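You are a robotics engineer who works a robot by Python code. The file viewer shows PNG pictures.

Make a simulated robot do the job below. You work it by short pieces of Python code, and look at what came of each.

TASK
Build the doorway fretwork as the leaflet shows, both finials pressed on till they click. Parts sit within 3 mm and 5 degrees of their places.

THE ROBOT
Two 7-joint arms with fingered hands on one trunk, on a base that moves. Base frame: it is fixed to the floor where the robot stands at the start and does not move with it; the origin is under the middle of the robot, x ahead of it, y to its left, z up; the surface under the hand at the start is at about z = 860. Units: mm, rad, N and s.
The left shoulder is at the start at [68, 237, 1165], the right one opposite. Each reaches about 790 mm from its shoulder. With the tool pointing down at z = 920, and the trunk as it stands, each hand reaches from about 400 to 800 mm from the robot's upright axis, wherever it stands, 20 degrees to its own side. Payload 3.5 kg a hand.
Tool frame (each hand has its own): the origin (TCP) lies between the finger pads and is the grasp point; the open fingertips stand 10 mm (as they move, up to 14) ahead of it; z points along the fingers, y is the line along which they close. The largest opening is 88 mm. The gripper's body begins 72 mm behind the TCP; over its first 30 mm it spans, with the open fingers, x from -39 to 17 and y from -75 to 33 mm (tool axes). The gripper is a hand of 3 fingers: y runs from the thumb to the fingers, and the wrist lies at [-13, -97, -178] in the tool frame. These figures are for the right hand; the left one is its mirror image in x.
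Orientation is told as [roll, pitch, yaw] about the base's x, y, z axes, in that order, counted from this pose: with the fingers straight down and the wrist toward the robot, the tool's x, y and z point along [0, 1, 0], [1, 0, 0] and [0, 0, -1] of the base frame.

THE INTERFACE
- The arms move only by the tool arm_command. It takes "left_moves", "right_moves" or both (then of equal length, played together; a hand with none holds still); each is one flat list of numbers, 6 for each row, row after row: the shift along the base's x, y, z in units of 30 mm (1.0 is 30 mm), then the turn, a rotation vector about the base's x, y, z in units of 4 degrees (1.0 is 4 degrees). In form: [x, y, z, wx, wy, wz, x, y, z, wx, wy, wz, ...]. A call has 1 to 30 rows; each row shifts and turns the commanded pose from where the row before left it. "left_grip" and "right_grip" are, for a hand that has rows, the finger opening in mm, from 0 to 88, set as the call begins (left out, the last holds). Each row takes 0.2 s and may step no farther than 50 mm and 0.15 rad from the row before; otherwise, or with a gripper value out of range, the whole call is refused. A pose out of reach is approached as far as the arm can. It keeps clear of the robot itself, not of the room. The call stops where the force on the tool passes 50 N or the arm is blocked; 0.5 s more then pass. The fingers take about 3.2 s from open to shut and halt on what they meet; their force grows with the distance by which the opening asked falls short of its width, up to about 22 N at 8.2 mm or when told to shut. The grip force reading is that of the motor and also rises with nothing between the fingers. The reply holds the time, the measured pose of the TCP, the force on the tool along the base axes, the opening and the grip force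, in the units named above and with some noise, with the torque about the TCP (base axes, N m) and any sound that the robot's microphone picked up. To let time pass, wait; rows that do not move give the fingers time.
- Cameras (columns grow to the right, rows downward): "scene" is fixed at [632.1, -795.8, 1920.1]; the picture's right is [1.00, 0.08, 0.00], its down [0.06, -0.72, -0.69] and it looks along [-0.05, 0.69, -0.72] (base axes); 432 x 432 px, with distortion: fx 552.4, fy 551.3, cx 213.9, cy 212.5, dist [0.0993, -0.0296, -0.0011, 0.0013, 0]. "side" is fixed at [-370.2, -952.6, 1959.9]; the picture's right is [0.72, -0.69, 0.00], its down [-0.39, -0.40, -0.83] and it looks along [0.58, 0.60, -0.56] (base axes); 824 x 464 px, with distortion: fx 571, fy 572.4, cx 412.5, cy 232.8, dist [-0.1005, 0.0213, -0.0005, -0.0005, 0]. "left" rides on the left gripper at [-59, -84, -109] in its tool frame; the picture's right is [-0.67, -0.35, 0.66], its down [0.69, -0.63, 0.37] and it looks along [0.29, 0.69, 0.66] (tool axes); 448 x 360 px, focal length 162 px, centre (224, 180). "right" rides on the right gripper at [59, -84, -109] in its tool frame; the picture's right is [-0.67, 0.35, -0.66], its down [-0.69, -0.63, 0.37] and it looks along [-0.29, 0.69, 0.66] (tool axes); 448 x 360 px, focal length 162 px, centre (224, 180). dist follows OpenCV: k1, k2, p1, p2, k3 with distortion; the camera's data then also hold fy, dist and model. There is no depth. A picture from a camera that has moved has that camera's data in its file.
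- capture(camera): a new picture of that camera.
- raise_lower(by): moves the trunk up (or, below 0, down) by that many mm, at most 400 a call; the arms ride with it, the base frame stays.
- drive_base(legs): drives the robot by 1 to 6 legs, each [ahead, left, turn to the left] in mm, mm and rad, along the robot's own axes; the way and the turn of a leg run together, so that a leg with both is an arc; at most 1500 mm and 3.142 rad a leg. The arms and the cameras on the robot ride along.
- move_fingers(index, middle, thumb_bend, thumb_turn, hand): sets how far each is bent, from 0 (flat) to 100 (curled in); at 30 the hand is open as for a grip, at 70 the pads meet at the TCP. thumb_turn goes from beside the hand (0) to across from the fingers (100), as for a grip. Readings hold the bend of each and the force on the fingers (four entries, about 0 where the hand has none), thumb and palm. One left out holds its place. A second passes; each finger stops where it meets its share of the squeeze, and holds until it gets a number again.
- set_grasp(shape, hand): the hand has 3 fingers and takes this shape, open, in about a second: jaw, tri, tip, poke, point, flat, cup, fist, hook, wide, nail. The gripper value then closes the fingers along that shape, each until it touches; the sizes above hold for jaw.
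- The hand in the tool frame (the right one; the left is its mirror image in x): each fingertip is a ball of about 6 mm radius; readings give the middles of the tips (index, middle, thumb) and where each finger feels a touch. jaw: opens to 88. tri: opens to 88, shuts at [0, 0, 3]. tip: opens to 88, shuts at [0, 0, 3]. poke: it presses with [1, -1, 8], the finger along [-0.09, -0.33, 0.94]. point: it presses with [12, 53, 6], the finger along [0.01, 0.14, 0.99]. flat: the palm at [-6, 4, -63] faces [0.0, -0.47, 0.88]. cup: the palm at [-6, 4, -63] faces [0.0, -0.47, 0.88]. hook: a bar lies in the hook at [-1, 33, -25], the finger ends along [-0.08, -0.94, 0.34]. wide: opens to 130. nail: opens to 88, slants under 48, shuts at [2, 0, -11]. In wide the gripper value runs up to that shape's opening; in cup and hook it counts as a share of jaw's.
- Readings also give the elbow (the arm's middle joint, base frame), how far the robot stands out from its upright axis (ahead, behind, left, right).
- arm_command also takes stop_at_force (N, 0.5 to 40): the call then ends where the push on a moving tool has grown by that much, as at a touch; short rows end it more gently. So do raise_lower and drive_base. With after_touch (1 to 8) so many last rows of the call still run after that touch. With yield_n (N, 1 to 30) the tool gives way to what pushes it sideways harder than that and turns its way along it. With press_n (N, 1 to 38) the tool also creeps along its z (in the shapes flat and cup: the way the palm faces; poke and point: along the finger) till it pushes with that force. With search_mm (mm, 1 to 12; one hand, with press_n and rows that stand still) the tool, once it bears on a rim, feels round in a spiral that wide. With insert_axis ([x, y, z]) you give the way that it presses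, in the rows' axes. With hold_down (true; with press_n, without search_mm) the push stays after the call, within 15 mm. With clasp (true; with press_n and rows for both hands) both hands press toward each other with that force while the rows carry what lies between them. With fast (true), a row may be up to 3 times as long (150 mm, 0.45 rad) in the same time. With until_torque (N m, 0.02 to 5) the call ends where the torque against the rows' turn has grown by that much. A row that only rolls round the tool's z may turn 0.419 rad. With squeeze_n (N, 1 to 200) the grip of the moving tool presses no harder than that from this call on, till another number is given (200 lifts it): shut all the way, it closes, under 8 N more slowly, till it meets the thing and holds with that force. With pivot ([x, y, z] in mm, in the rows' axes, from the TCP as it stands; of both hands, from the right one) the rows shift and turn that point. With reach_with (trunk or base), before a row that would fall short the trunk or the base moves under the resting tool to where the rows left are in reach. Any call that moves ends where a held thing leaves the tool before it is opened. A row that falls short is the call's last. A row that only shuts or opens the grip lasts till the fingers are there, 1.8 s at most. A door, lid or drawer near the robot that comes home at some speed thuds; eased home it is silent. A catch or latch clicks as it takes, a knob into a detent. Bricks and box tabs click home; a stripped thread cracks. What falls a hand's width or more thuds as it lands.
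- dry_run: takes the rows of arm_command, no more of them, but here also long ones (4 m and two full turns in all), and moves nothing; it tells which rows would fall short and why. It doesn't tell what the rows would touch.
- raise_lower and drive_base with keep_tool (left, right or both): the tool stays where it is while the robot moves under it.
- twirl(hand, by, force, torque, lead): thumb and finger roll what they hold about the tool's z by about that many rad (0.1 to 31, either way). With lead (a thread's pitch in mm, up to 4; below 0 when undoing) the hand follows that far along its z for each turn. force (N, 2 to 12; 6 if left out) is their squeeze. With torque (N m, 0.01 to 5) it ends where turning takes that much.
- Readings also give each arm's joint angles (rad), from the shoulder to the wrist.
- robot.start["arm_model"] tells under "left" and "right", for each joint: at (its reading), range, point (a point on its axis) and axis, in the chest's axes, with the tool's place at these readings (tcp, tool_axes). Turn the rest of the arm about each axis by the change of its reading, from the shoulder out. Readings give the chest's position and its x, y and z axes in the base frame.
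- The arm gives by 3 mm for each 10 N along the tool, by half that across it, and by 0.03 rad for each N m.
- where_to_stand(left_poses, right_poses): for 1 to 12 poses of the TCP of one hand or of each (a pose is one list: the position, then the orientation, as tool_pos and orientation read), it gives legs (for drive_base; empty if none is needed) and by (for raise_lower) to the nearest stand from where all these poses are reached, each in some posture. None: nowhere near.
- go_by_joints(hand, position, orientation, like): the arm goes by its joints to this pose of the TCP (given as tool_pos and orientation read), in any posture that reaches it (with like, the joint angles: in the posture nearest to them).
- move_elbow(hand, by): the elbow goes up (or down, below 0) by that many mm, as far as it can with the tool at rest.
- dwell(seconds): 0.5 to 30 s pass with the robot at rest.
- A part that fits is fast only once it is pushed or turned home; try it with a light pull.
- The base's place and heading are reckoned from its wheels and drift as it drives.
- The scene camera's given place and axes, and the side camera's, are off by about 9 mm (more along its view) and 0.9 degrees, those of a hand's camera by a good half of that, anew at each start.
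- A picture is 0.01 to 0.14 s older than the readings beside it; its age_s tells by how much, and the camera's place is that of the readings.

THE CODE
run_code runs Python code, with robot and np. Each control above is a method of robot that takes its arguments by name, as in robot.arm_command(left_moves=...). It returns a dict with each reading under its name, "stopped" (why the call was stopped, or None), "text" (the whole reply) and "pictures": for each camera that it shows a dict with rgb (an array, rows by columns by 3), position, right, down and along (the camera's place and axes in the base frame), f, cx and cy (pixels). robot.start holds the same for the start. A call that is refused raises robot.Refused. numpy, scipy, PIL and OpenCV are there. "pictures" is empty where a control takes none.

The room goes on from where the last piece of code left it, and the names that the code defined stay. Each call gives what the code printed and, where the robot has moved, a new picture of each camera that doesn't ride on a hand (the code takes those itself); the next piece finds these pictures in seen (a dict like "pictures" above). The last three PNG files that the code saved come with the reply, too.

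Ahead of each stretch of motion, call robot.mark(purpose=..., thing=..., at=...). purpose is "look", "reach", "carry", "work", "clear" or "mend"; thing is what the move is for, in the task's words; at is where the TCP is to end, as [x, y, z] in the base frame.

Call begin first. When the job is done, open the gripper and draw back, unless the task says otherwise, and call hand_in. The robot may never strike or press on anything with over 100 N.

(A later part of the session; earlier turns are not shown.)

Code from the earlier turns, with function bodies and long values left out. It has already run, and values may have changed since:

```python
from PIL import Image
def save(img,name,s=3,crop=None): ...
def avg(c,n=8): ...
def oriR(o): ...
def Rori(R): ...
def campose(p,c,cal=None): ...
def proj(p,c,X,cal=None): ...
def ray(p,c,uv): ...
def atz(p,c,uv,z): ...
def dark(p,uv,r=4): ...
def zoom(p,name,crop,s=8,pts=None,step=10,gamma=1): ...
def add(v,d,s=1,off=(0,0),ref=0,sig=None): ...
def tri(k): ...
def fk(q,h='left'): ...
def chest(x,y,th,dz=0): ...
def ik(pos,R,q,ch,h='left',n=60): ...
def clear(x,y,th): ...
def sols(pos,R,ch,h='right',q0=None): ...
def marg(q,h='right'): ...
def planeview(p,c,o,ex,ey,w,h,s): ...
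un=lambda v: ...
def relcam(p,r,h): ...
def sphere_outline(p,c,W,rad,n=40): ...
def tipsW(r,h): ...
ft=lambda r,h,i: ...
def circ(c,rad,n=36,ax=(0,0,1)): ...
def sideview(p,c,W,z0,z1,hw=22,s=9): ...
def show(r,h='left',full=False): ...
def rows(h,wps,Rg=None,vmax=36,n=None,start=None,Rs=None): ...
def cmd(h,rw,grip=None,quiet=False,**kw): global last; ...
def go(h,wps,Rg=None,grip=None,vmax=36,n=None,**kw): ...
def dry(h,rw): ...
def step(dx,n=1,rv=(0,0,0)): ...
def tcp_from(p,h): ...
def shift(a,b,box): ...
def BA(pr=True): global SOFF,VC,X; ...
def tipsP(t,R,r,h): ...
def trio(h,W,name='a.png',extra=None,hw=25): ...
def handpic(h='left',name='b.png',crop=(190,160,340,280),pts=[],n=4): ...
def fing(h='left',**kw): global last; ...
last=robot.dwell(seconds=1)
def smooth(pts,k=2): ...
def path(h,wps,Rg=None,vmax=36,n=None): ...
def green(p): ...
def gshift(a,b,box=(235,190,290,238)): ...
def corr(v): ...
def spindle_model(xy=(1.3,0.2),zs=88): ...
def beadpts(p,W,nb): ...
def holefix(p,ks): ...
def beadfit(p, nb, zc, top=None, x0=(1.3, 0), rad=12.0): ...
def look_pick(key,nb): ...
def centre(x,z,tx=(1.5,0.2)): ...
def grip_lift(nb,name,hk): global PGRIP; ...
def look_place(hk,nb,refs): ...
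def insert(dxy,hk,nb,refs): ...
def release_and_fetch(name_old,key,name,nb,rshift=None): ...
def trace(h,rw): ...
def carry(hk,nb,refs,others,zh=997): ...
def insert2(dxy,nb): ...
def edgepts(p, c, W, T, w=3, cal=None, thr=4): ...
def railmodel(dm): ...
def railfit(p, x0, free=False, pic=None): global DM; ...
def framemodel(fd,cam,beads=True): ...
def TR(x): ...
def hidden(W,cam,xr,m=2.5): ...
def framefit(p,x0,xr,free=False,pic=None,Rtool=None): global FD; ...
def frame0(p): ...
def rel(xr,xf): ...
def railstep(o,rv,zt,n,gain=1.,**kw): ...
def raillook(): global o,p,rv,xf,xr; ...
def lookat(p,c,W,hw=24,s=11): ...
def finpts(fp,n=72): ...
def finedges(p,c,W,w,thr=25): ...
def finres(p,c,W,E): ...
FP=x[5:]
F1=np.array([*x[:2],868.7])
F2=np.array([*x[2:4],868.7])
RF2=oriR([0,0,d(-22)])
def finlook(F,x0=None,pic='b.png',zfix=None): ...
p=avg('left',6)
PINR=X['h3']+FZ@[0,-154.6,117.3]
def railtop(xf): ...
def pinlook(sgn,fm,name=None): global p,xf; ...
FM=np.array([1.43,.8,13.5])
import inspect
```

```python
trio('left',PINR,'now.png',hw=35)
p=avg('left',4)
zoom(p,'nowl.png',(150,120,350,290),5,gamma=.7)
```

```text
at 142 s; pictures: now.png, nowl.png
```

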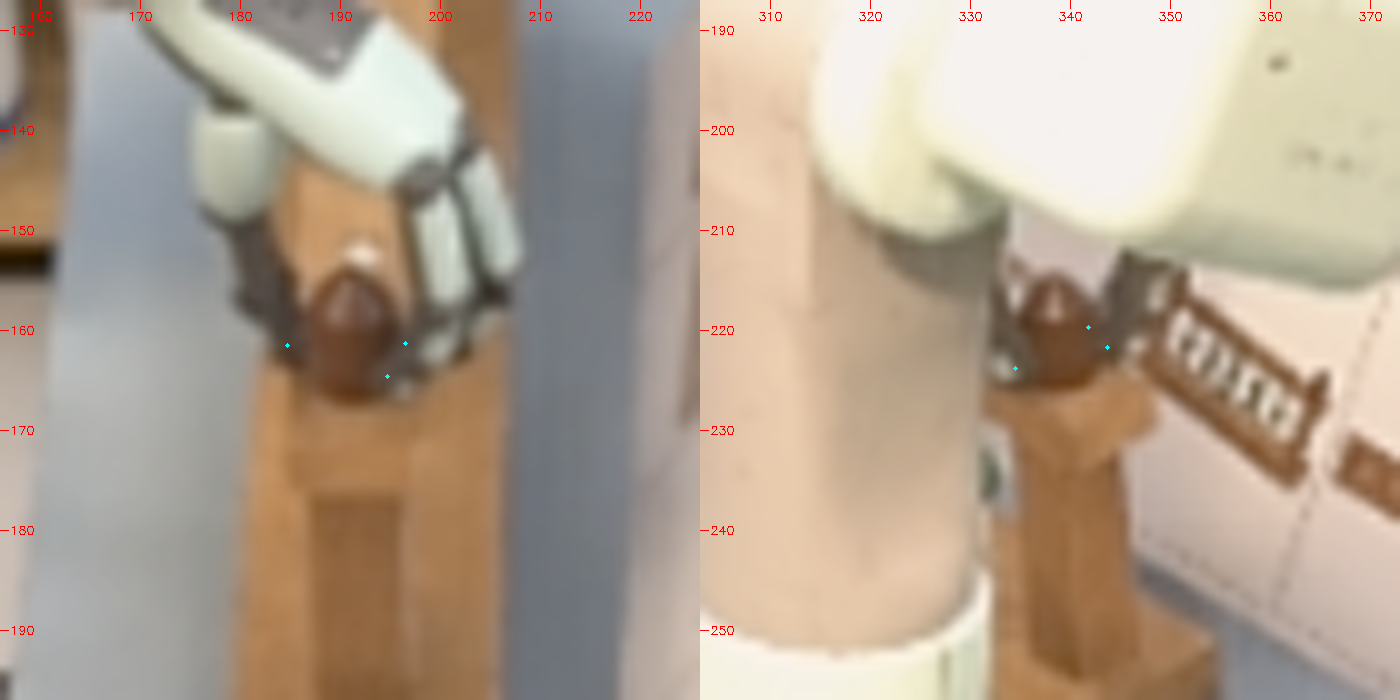

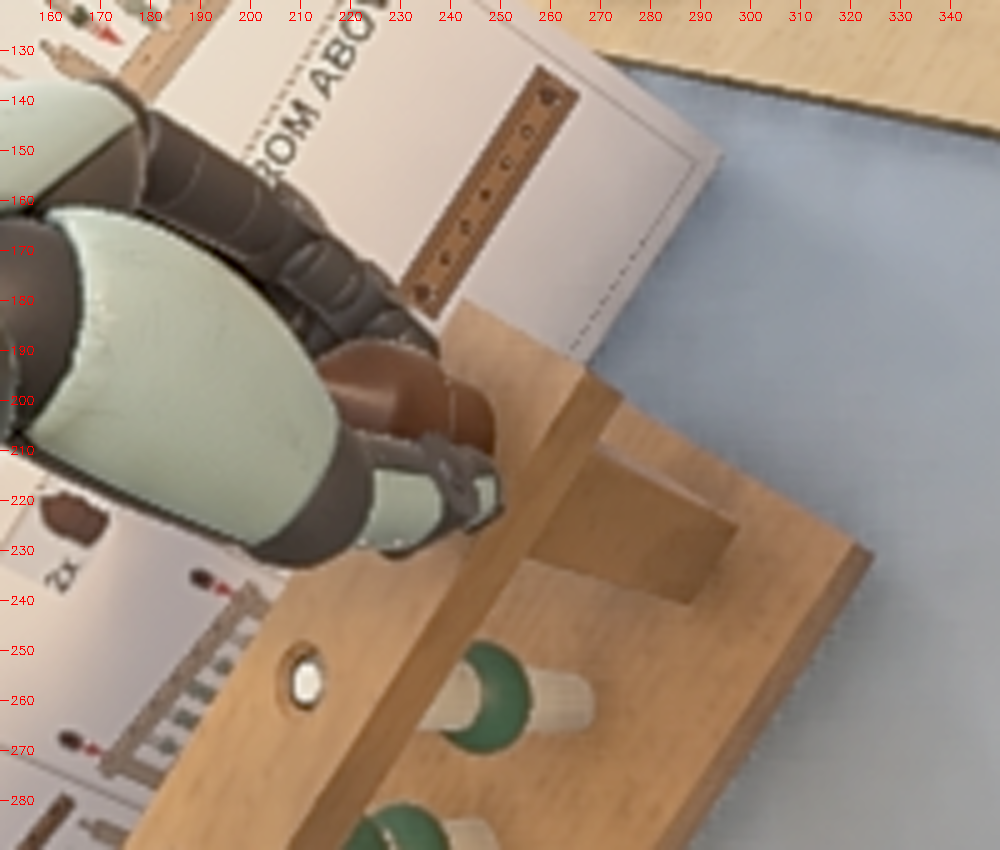

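```python
robot.mark(purpose='work',thing='finial: press onto the right post pin till it clicks',at=[498,272,1003])
cmd('left',step([0,0,-.8],1),squeeze_n=20)
fing(index=65.2,middle=66.3,thumb_bend=67.2)
print(last['left_touch'])
```

```text
t 142.5 stop None pos [498.6, 272.9, 1004.5] ori [-0.001, -0.003, -0.262] F [-1.5, 0.8, -0.6] T [0.02, 0.0, -0.01] open 15.8 gf 4.8
   tips [[-6.2, 15.7, 4.4], [9.1, 13.5, 2.8], [-1.7, -15.1, 2.4]] ff [0.1, 4.0, 0.0, 0.0, 5.6, 0.1] elbow [211.7, 349.0, 976.7] q [0.052, 0.888, 0.742, 2.236, 1.988, -2.22, 0.84]
    {'left_touch': [None, [8.0, 9.8, 2.2], [0.2, -11.6, 1.8]], "left joints allow a turn about the tool's z of": [1.396, -1.396]}
t 143.4 stop None pos [496.9, 271.2, 1004.2] ori [-0.001, -0.003, -0.263] F [-0.3, -2.6, 2.8] T [0.06, -0.06, 0.0] open 13.8 gf 9.1
   tips [[-5.5, 12.4, 3.8], [10.0, 12.7, 6.8], [0.3, -14.6, 3.8]] ff [3.6, 6.2, 0.0, 0.0, 9.3, 0.1] elbow [209.6, 345.2, 975.5] q [0.051, 0.887, 0.744, 2.238, 1.986, -2.218, 0.838]
    {'left_mean force': [-1.14, -1.1, 1.73], 'left_touch': [[-2.9, 10.2, 4.1], [8.4, 10.6, 5.7], [1.0, -12.2, 1.0]], 'right_mean force': [0.16, 0.01, -0.15], 'heard': 'snap'}
   bend [62.0, 61.0, 67.0, 100.0]
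[[-2.9, 10.2, 4.1], [8.4, 10.6, 5.7], [1.0, -12.2, 1.0]]
at 143 s; pictures: scene, side
```

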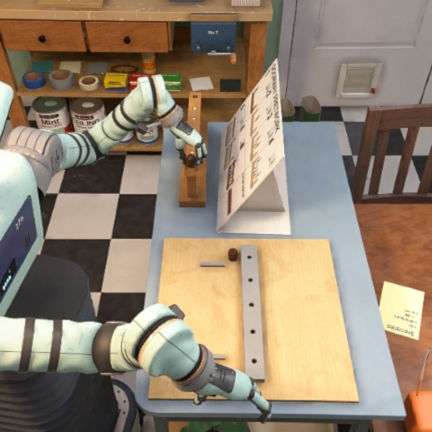

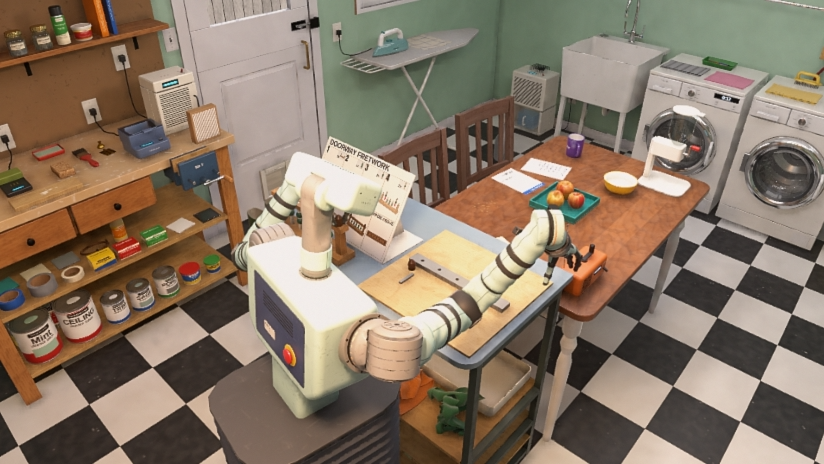

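```python
print(last['text'][-400:])
trio('left',PINR,'now.png',hw=35)
p=avg('left',4)
_=zoom(p,'nowl.png',(150,120,350,290),5,gamma=.7)
```

```text
-49.4, 1.8]]
right_joint angles: [1.365, -0.127, 0.682, 1.777, 0.785, -2.887, 0.845]
right_elbow: [422.8, -305.8, 1063.9]
trunk travel left (down, up): [-233.0, 221.0]
robot x, y, heading: [103.9, -128.7, -0.098]
stands out: [627.0, 258.0, 556.0, 316.0]
chest position: [112.8, -130.5, 1156.6]
chest axes: [[0.9858, -0.1024, -0.1328], [0.1032, 0.9947, -0.0006], [0.1321, -0.0131, 0.9911]]
heard: snap
at 143 s; pictures: now.png, nowl.png
```

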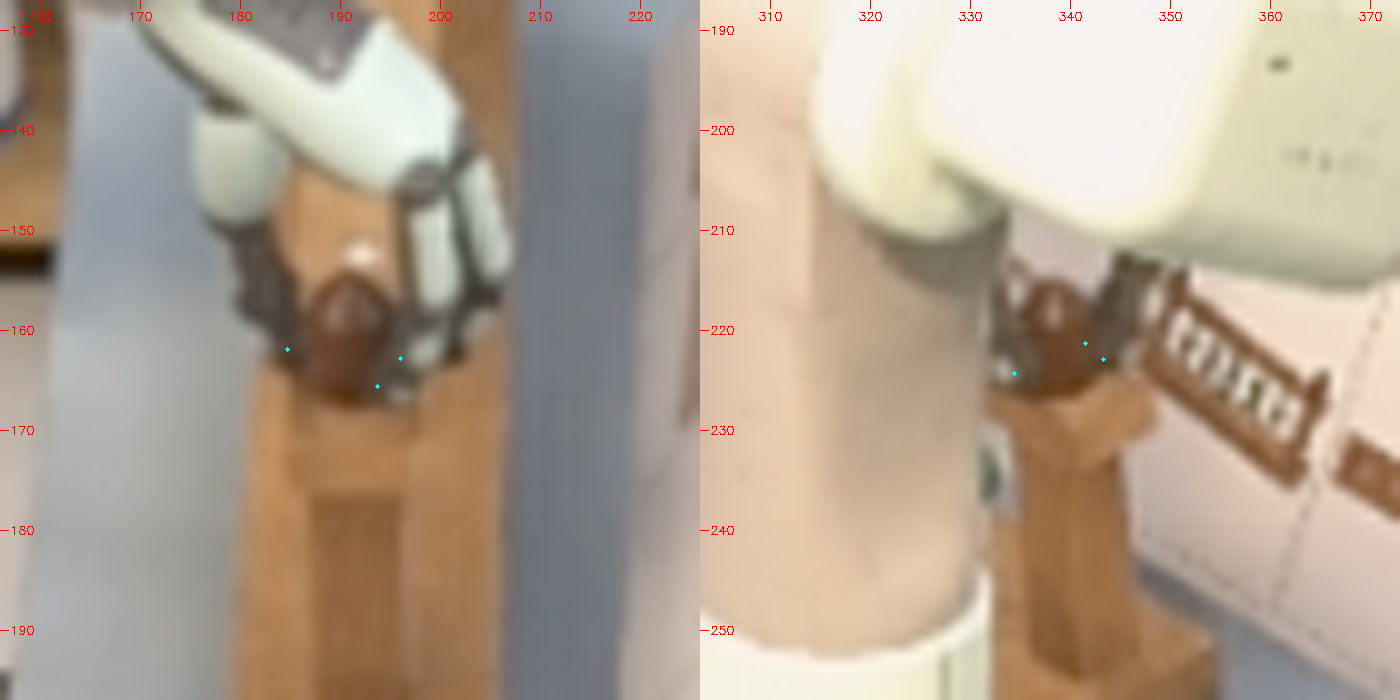

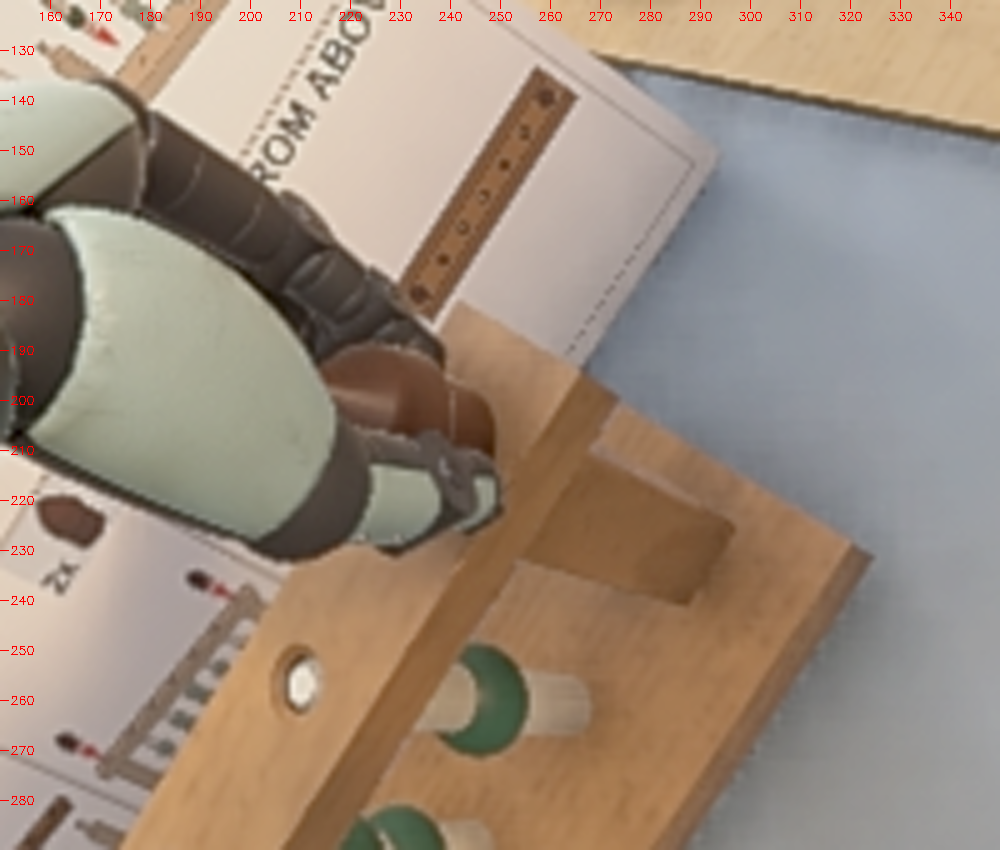

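```python
cmd('left',np.vstack([step([0,0,-3],3),step([0,0,0],2)]),stop_at_force=10)
print(last['left_touch'])
```

```text
t 144.6 stop None pos [497.0, 271.2, 1003.7] ori [0.0, -0.008, -0.259] F [0.7, -0.2, 9.3] T [0.04, -0.14, 0.0] open 13.7 gf 12.6
   tips [[-5.5, 12.4, 3.8], [10.0, 12.7, 6.8], [0.3, -14.6, 3.8]] ff [3.4, 11.8, 0.0, 0.0, 9.7, 0.0] elbow [210.5, 344.7, 972.9] q [0.052, 0.88, 0.744, 2.238, 1.977, -2.217, 0.831]
    {'left_mean force': [0.11, -0.96, 8.81], 'left_touch': [[-2.6, 10.1, 3.9], [7.4, 11.4, 9.4], [1.1, -11.8, 2.2]], 'right_mean force': [-0.4, -0.22, 0.26], "left joints allow a turn about the tool's z of": [1.396, -1.396]}
[[-2.6, 10.1, 3.9], [7.4, 11.4, 9.4], [1.1, -11.8, 2.2]]
at 145 s; pictures: scene, side
```

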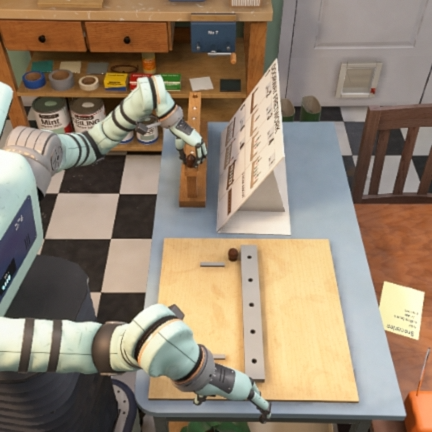

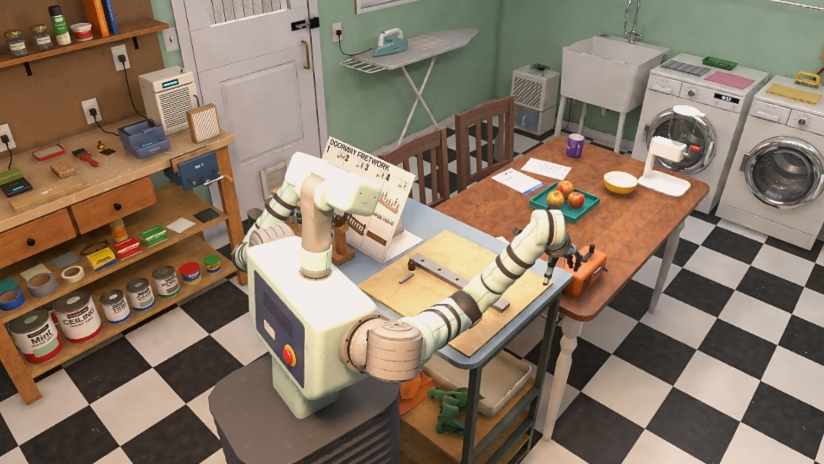

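```python
robot.mark(purpose='work',thing='finial on the right post: light pull to check that it holds',at=[497,271,1005])
pa=avg('left',4);sa=avg('scene',8)
cmd('left',np.vstack([step([0,0,3.8],3),step([0,0,0],3)]))
print(last['left_touch'])
pb=avg('left',4);sb=avg('scene',8)
Image.fromarray(np.hstack([zoom(q,None,(190,160,330,290),5,gamma=.7) for q in (pa,pb)])).save('a.png')
Image.fromarray(np.hstack([zoom(q,None,(160,140,230,215),10,gamma=.7) for q in (sa,sb)])).save('b.png')
```

```text
t 145.9 stop None pos [497.0, 271.5, 1004.4] ori [0.001, -0.003, -0.259] F [-0.4, -3.4, 0.2] T [0.02, -0.09, 0.0] open 13.7 gf 9.4
   tips [[-5.5, 12.4, 3.8], [8.9, 13.0, 6.4], [-0.4, -14.9, 3.9]] ff [3.9, 5.9, 0.0, 0.1, 9.2, 0.0] elbow [208.9, 348.7, 976.5] q [0.049, 0.89, 0.744, 2.238, 1.986, -2.213, 0.836]
    {'left_mean force': [-0.91, -2.63, -0.42], 'left_touch': [[-3.1, 10.2, 3.6], [7.2, 10.3, 6.6], [0.7, -12.6, 0.7]], 'right_mean force': [0.09, 0.02, -0.4], "left joints allow a turn about the tool's z of": [1.396, -1.396]}
[[-3.1, 10.2, 3.6], [7.2, 10.3, 6.6], [0.7, -12.6, 0.7]]
at 146 s; pictures: scene, side, a.png, b.png
```

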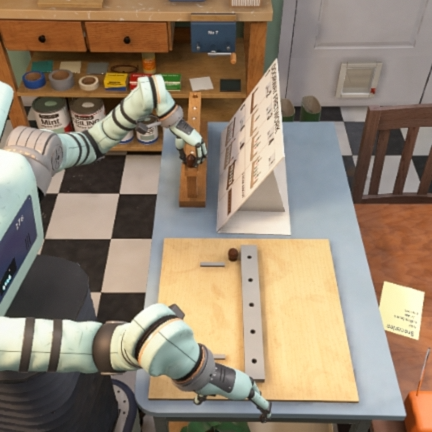

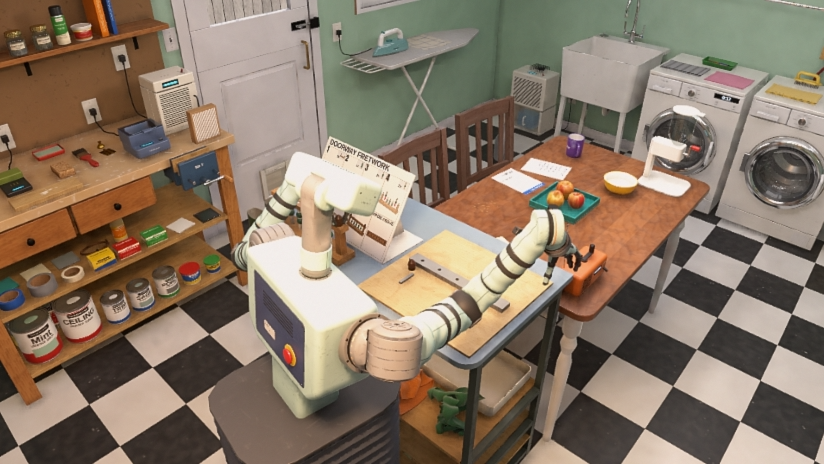

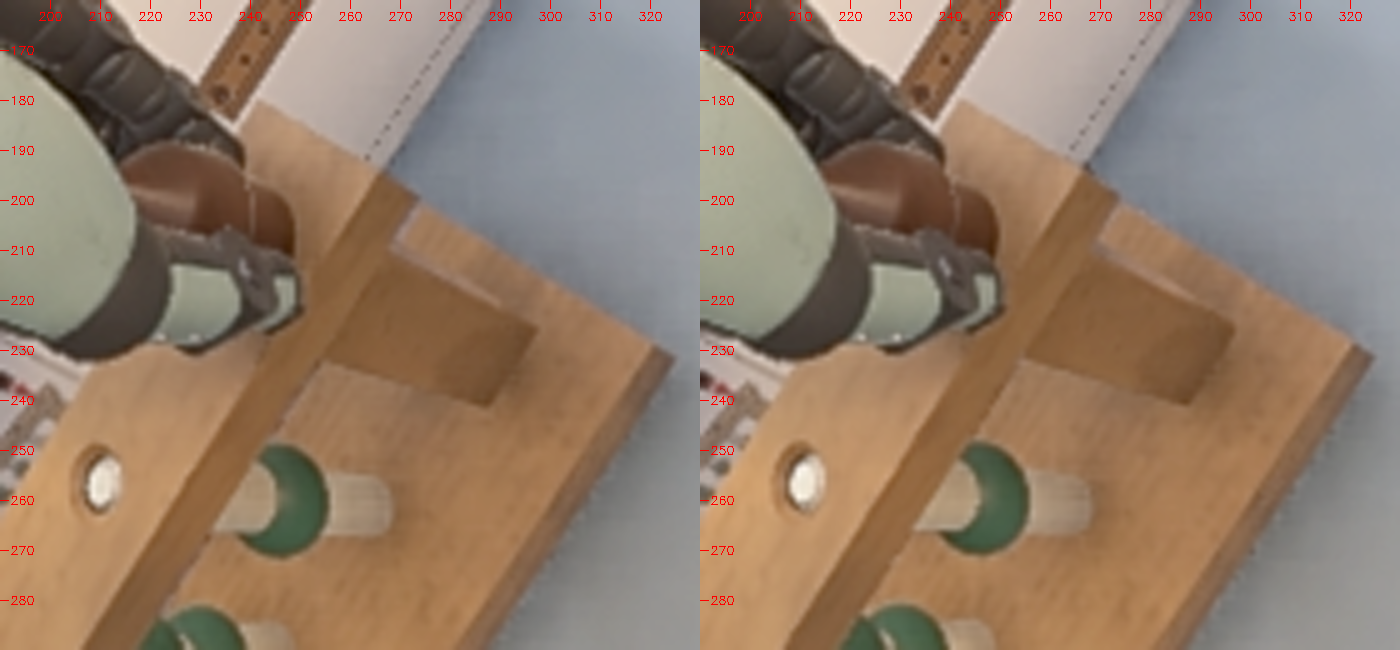

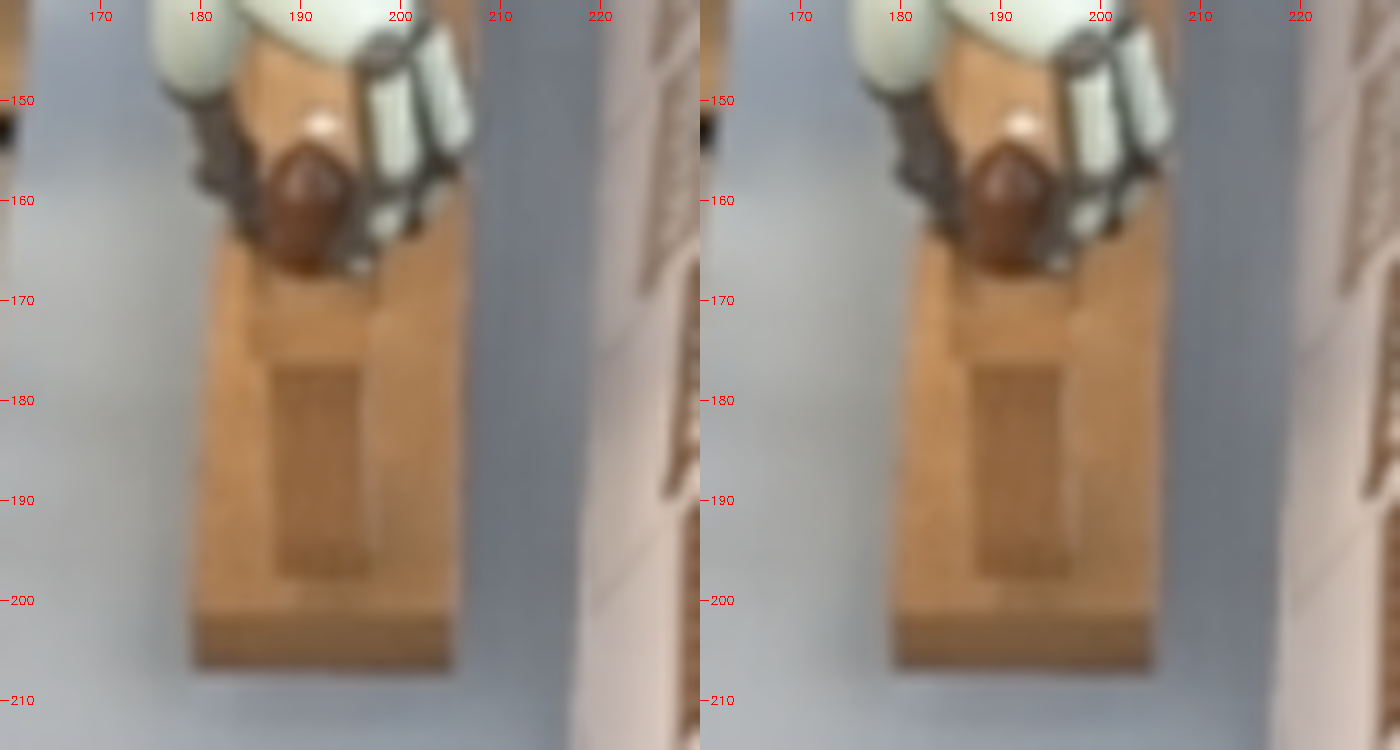

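```python
cmd('left',np.vstack([step([0,0,1.3],1),step([0,0,0],3)]))
print(last['left_touch'])
pc=avg('left',4);sc_=avg('scene',8)
Image.fromarray(np.hstack([zoom(q,None,(190,160,330,290),5,gamma=.7) for q in (pb,pc)])).save('a.png')
Image.fromarray(np.hstack([zoom(q,None,(160,140,230,215),10,gamma=.7) for q in (sb,sc_)])).save('b.png')
```

```text
t 146.8 stop None pos [497.3, 271.7, 1004.7] ori [0.001, -0.003, -0.259] F [-0.7, -3.0, -3.0] T [-0.01, -0.04, -0.02] open 13.7 gf 9.2
   tips [[-4.6, 13.3, 3.7], [8.9, 13.8, 6.6], [-0.4, -14.9, 3.9]] ff [4.1, 6.2, 0.0, 0.0, 9.1, 0.0] elbow [208.2, 349.1, 976.6] q [0.049, 0.892, 0.745, 2.238, 1.988, -2.213, 0.836]
    {'left_mean force': [-0.13, -2.97, -2.8], 'left_touch': [[-3.0, 10.3, 4.0], [8.2, 10.6, 5.6], [-0.2, -12.1, -0.3]], 'right_mean force': [0.15, -0.37, 0.07], "left joints allow a turn about the tool's z of": [1.396, -1.396]}
[[-3.0, 10.3, 4.0], [8.2, 10.6, 5.6], [-0.2, -12.1, -0.3]]
at 147 s; pictures: scene, side, a.png, b.png
```

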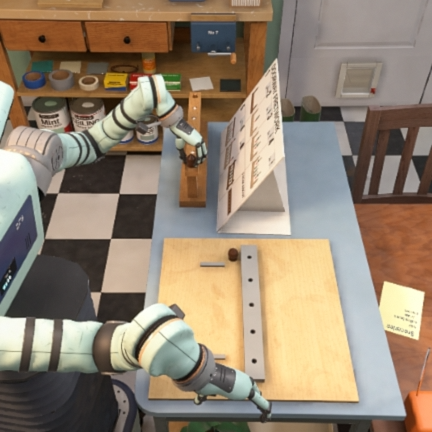

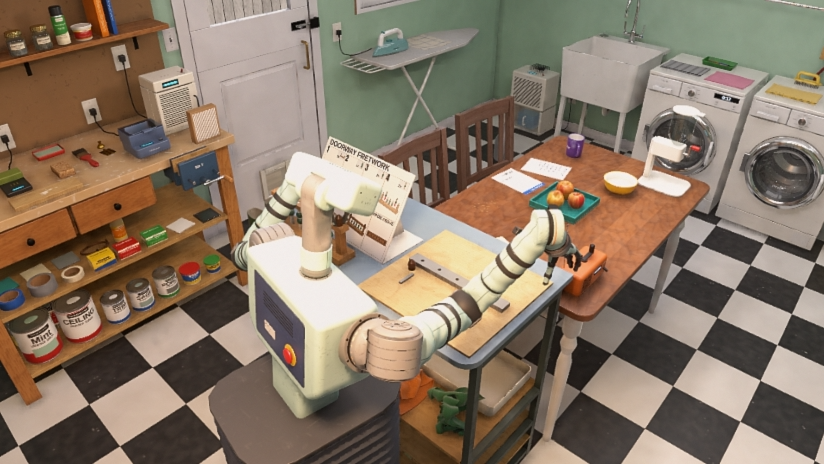

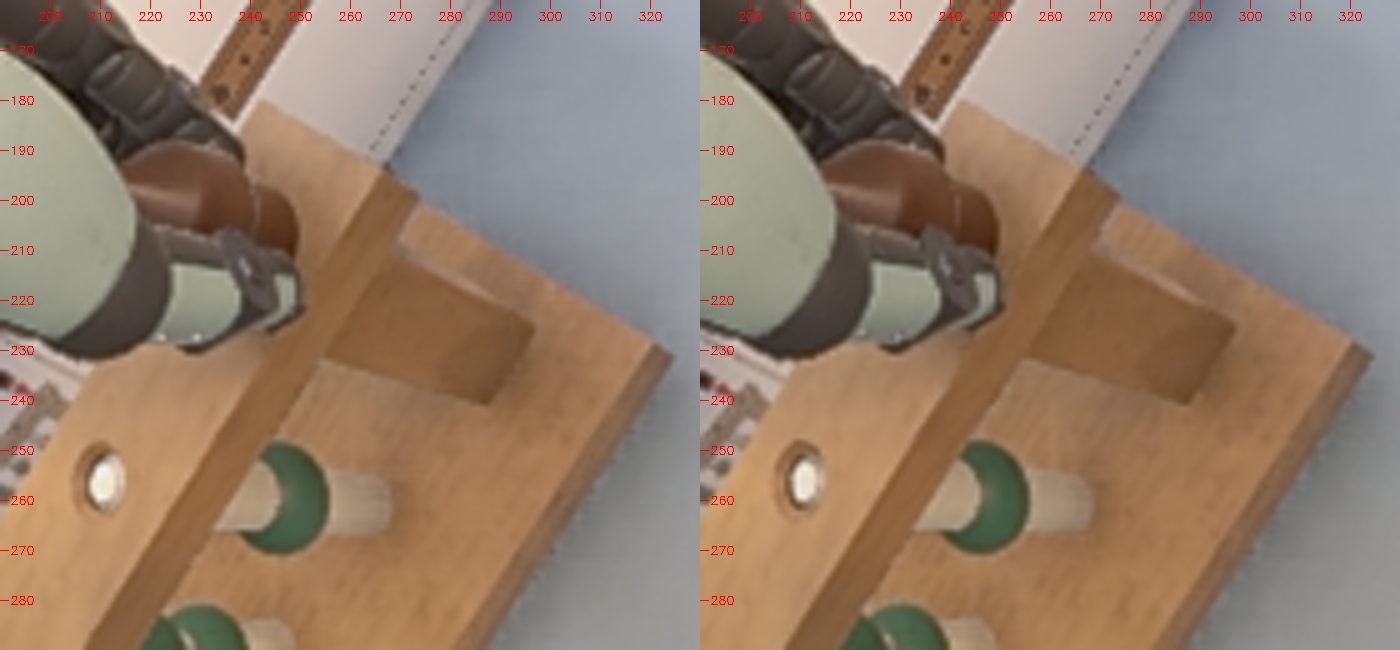

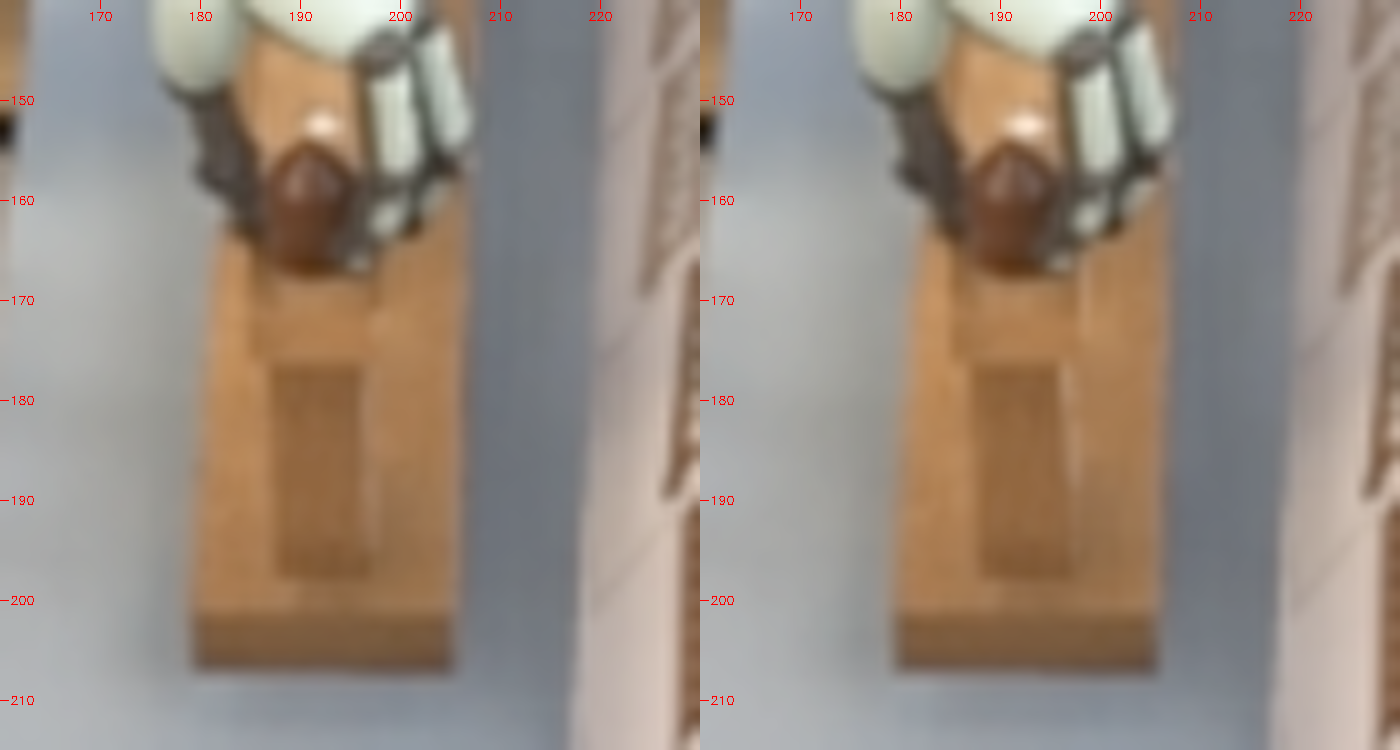

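```python
import types
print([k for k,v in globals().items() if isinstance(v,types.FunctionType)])
for k,v in X.items(): print(k,np.round(v,1),end='; ')
print(robot.start['arm_model']['left'])
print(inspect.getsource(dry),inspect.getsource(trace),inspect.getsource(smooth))
print(F1,F2,FP,Rori(RF2))
S=avg('scene',8);_=zoom(S,'a.png',(90,40,310,300),4)
S2=avg('side',8);_=zoom(S2,'b.png',(220,120,480,310),5)
```

```text
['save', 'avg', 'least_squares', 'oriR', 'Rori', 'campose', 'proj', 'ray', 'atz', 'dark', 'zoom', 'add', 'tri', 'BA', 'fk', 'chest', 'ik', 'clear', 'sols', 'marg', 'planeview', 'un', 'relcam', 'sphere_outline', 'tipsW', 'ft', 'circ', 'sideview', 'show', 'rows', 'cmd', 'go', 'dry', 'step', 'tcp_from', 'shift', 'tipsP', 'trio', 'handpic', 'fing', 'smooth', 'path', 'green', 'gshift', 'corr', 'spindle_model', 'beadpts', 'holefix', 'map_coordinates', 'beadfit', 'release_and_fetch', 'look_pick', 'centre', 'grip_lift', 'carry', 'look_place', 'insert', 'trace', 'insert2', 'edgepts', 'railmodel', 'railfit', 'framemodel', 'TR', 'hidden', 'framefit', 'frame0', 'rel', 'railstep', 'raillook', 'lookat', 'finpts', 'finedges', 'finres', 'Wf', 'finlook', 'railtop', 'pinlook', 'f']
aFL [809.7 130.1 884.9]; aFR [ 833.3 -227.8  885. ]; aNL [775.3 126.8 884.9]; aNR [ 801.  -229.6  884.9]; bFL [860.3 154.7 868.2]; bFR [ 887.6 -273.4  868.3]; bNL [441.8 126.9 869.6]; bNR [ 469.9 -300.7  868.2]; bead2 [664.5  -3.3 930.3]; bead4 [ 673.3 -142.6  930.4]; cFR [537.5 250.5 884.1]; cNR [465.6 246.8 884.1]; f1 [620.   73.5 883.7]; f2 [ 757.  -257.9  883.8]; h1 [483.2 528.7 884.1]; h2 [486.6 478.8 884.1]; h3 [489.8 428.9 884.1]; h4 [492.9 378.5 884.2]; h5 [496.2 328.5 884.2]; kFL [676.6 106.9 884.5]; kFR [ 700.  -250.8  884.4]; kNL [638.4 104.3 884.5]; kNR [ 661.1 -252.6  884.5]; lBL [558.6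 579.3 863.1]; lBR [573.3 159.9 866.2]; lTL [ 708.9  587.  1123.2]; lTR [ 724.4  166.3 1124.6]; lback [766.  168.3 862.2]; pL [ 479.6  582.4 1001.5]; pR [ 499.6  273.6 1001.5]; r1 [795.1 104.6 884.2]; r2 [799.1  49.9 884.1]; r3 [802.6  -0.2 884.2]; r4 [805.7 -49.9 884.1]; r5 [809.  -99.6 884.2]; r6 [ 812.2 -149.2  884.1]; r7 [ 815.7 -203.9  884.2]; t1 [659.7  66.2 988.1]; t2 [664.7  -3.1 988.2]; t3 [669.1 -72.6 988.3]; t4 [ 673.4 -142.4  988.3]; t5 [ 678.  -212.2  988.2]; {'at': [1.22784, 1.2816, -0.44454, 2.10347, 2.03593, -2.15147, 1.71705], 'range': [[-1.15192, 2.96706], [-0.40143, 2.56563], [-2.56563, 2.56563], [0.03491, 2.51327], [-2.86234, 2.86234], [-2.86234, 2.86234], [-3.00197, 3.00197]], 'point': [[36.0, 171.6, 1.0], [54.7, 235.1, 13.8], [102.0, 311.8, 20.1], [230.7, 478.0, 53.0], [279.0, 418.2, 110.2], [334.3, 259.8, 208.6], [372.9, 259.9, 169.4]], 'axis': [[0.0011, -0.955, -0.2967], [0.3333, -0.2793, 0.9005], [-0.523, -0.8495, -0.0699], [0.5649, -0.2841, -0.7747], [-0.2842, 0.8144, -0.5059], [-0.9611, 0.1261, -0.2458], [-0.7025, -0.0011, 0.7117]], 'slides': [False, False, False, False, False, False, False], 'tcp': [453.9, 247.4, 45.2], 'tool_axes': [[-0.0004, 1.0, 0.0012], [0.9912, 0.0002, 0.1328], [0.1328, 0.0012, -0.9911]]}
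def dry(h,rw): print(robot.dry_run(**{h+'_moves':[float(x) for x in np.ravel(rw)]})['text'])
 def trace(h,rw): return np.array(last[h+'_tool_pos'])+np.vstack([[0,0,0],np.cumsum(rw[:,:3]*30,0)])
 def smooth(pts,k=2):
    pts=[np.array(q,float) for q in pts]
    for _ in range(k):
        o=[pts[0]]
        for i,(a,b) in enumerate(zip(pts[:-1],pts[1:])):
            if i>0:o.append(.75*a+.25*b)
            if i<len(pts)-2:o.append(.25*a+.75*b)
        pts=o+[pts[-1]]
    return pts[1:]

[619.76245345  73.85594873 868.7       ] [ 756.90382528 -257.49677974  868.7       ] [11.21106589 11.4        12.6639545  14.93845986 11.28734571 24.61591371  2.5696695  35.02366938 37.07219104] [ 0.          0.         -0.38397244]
at 147 s; pictures: a.png, b.png
```

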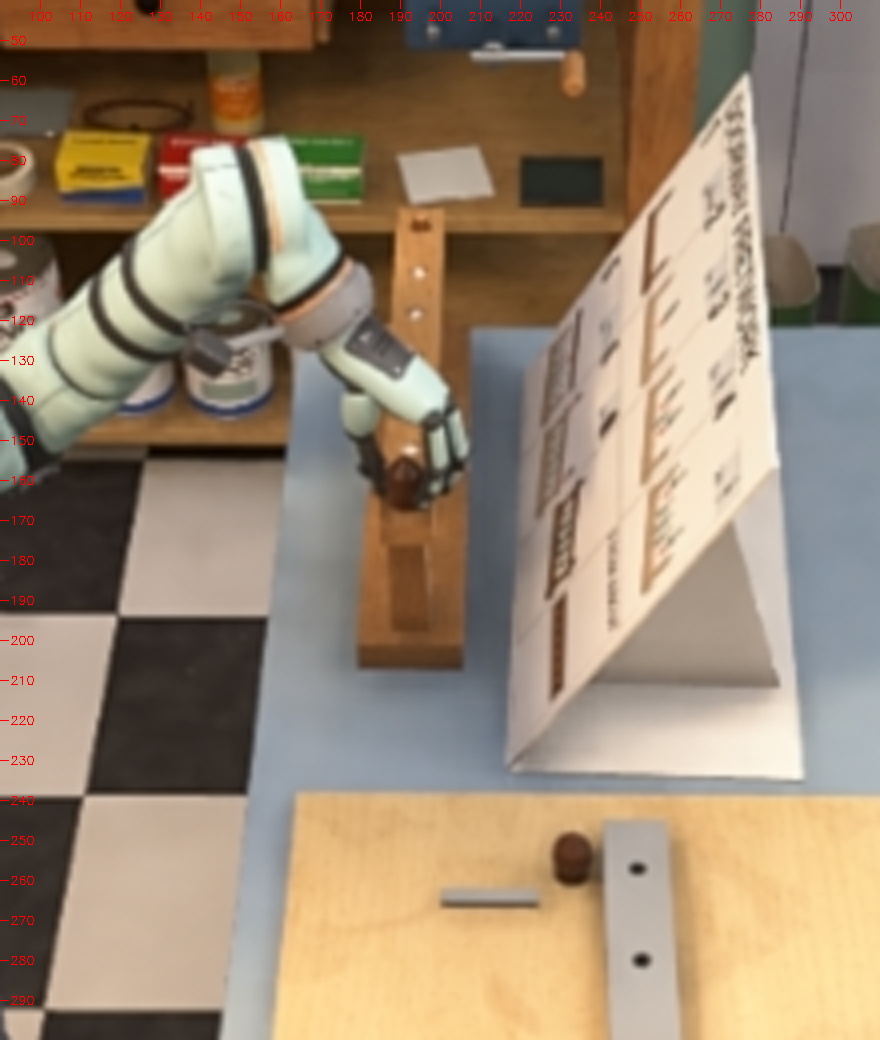

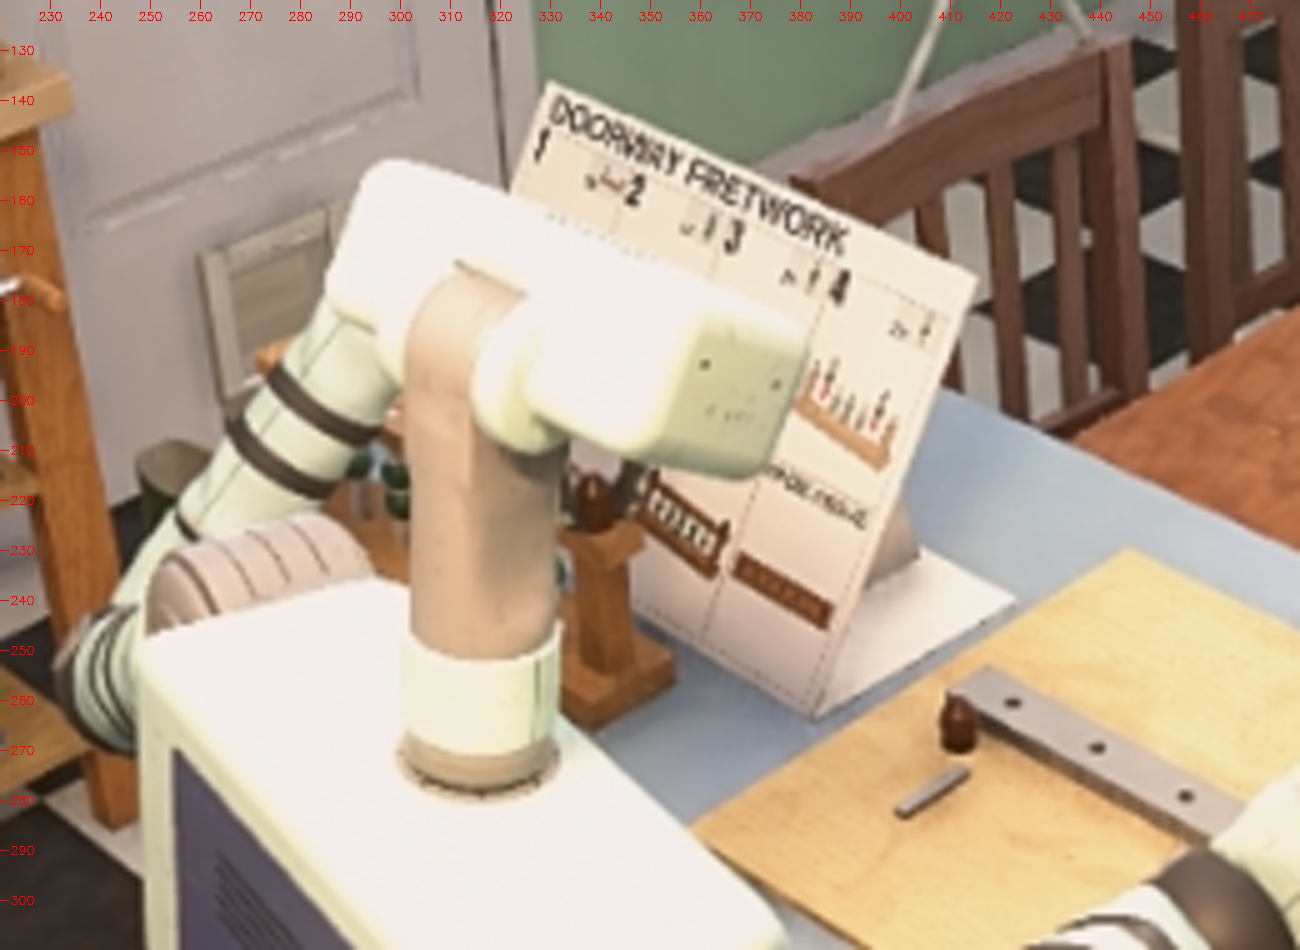

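```python
print(atz(S,'scene',(224.5,263.5),875) if True else '')
```

```text
[600.89167262  49.98995872 875.        ]
at 147 s; pictures: none, as the robot has not moved
```

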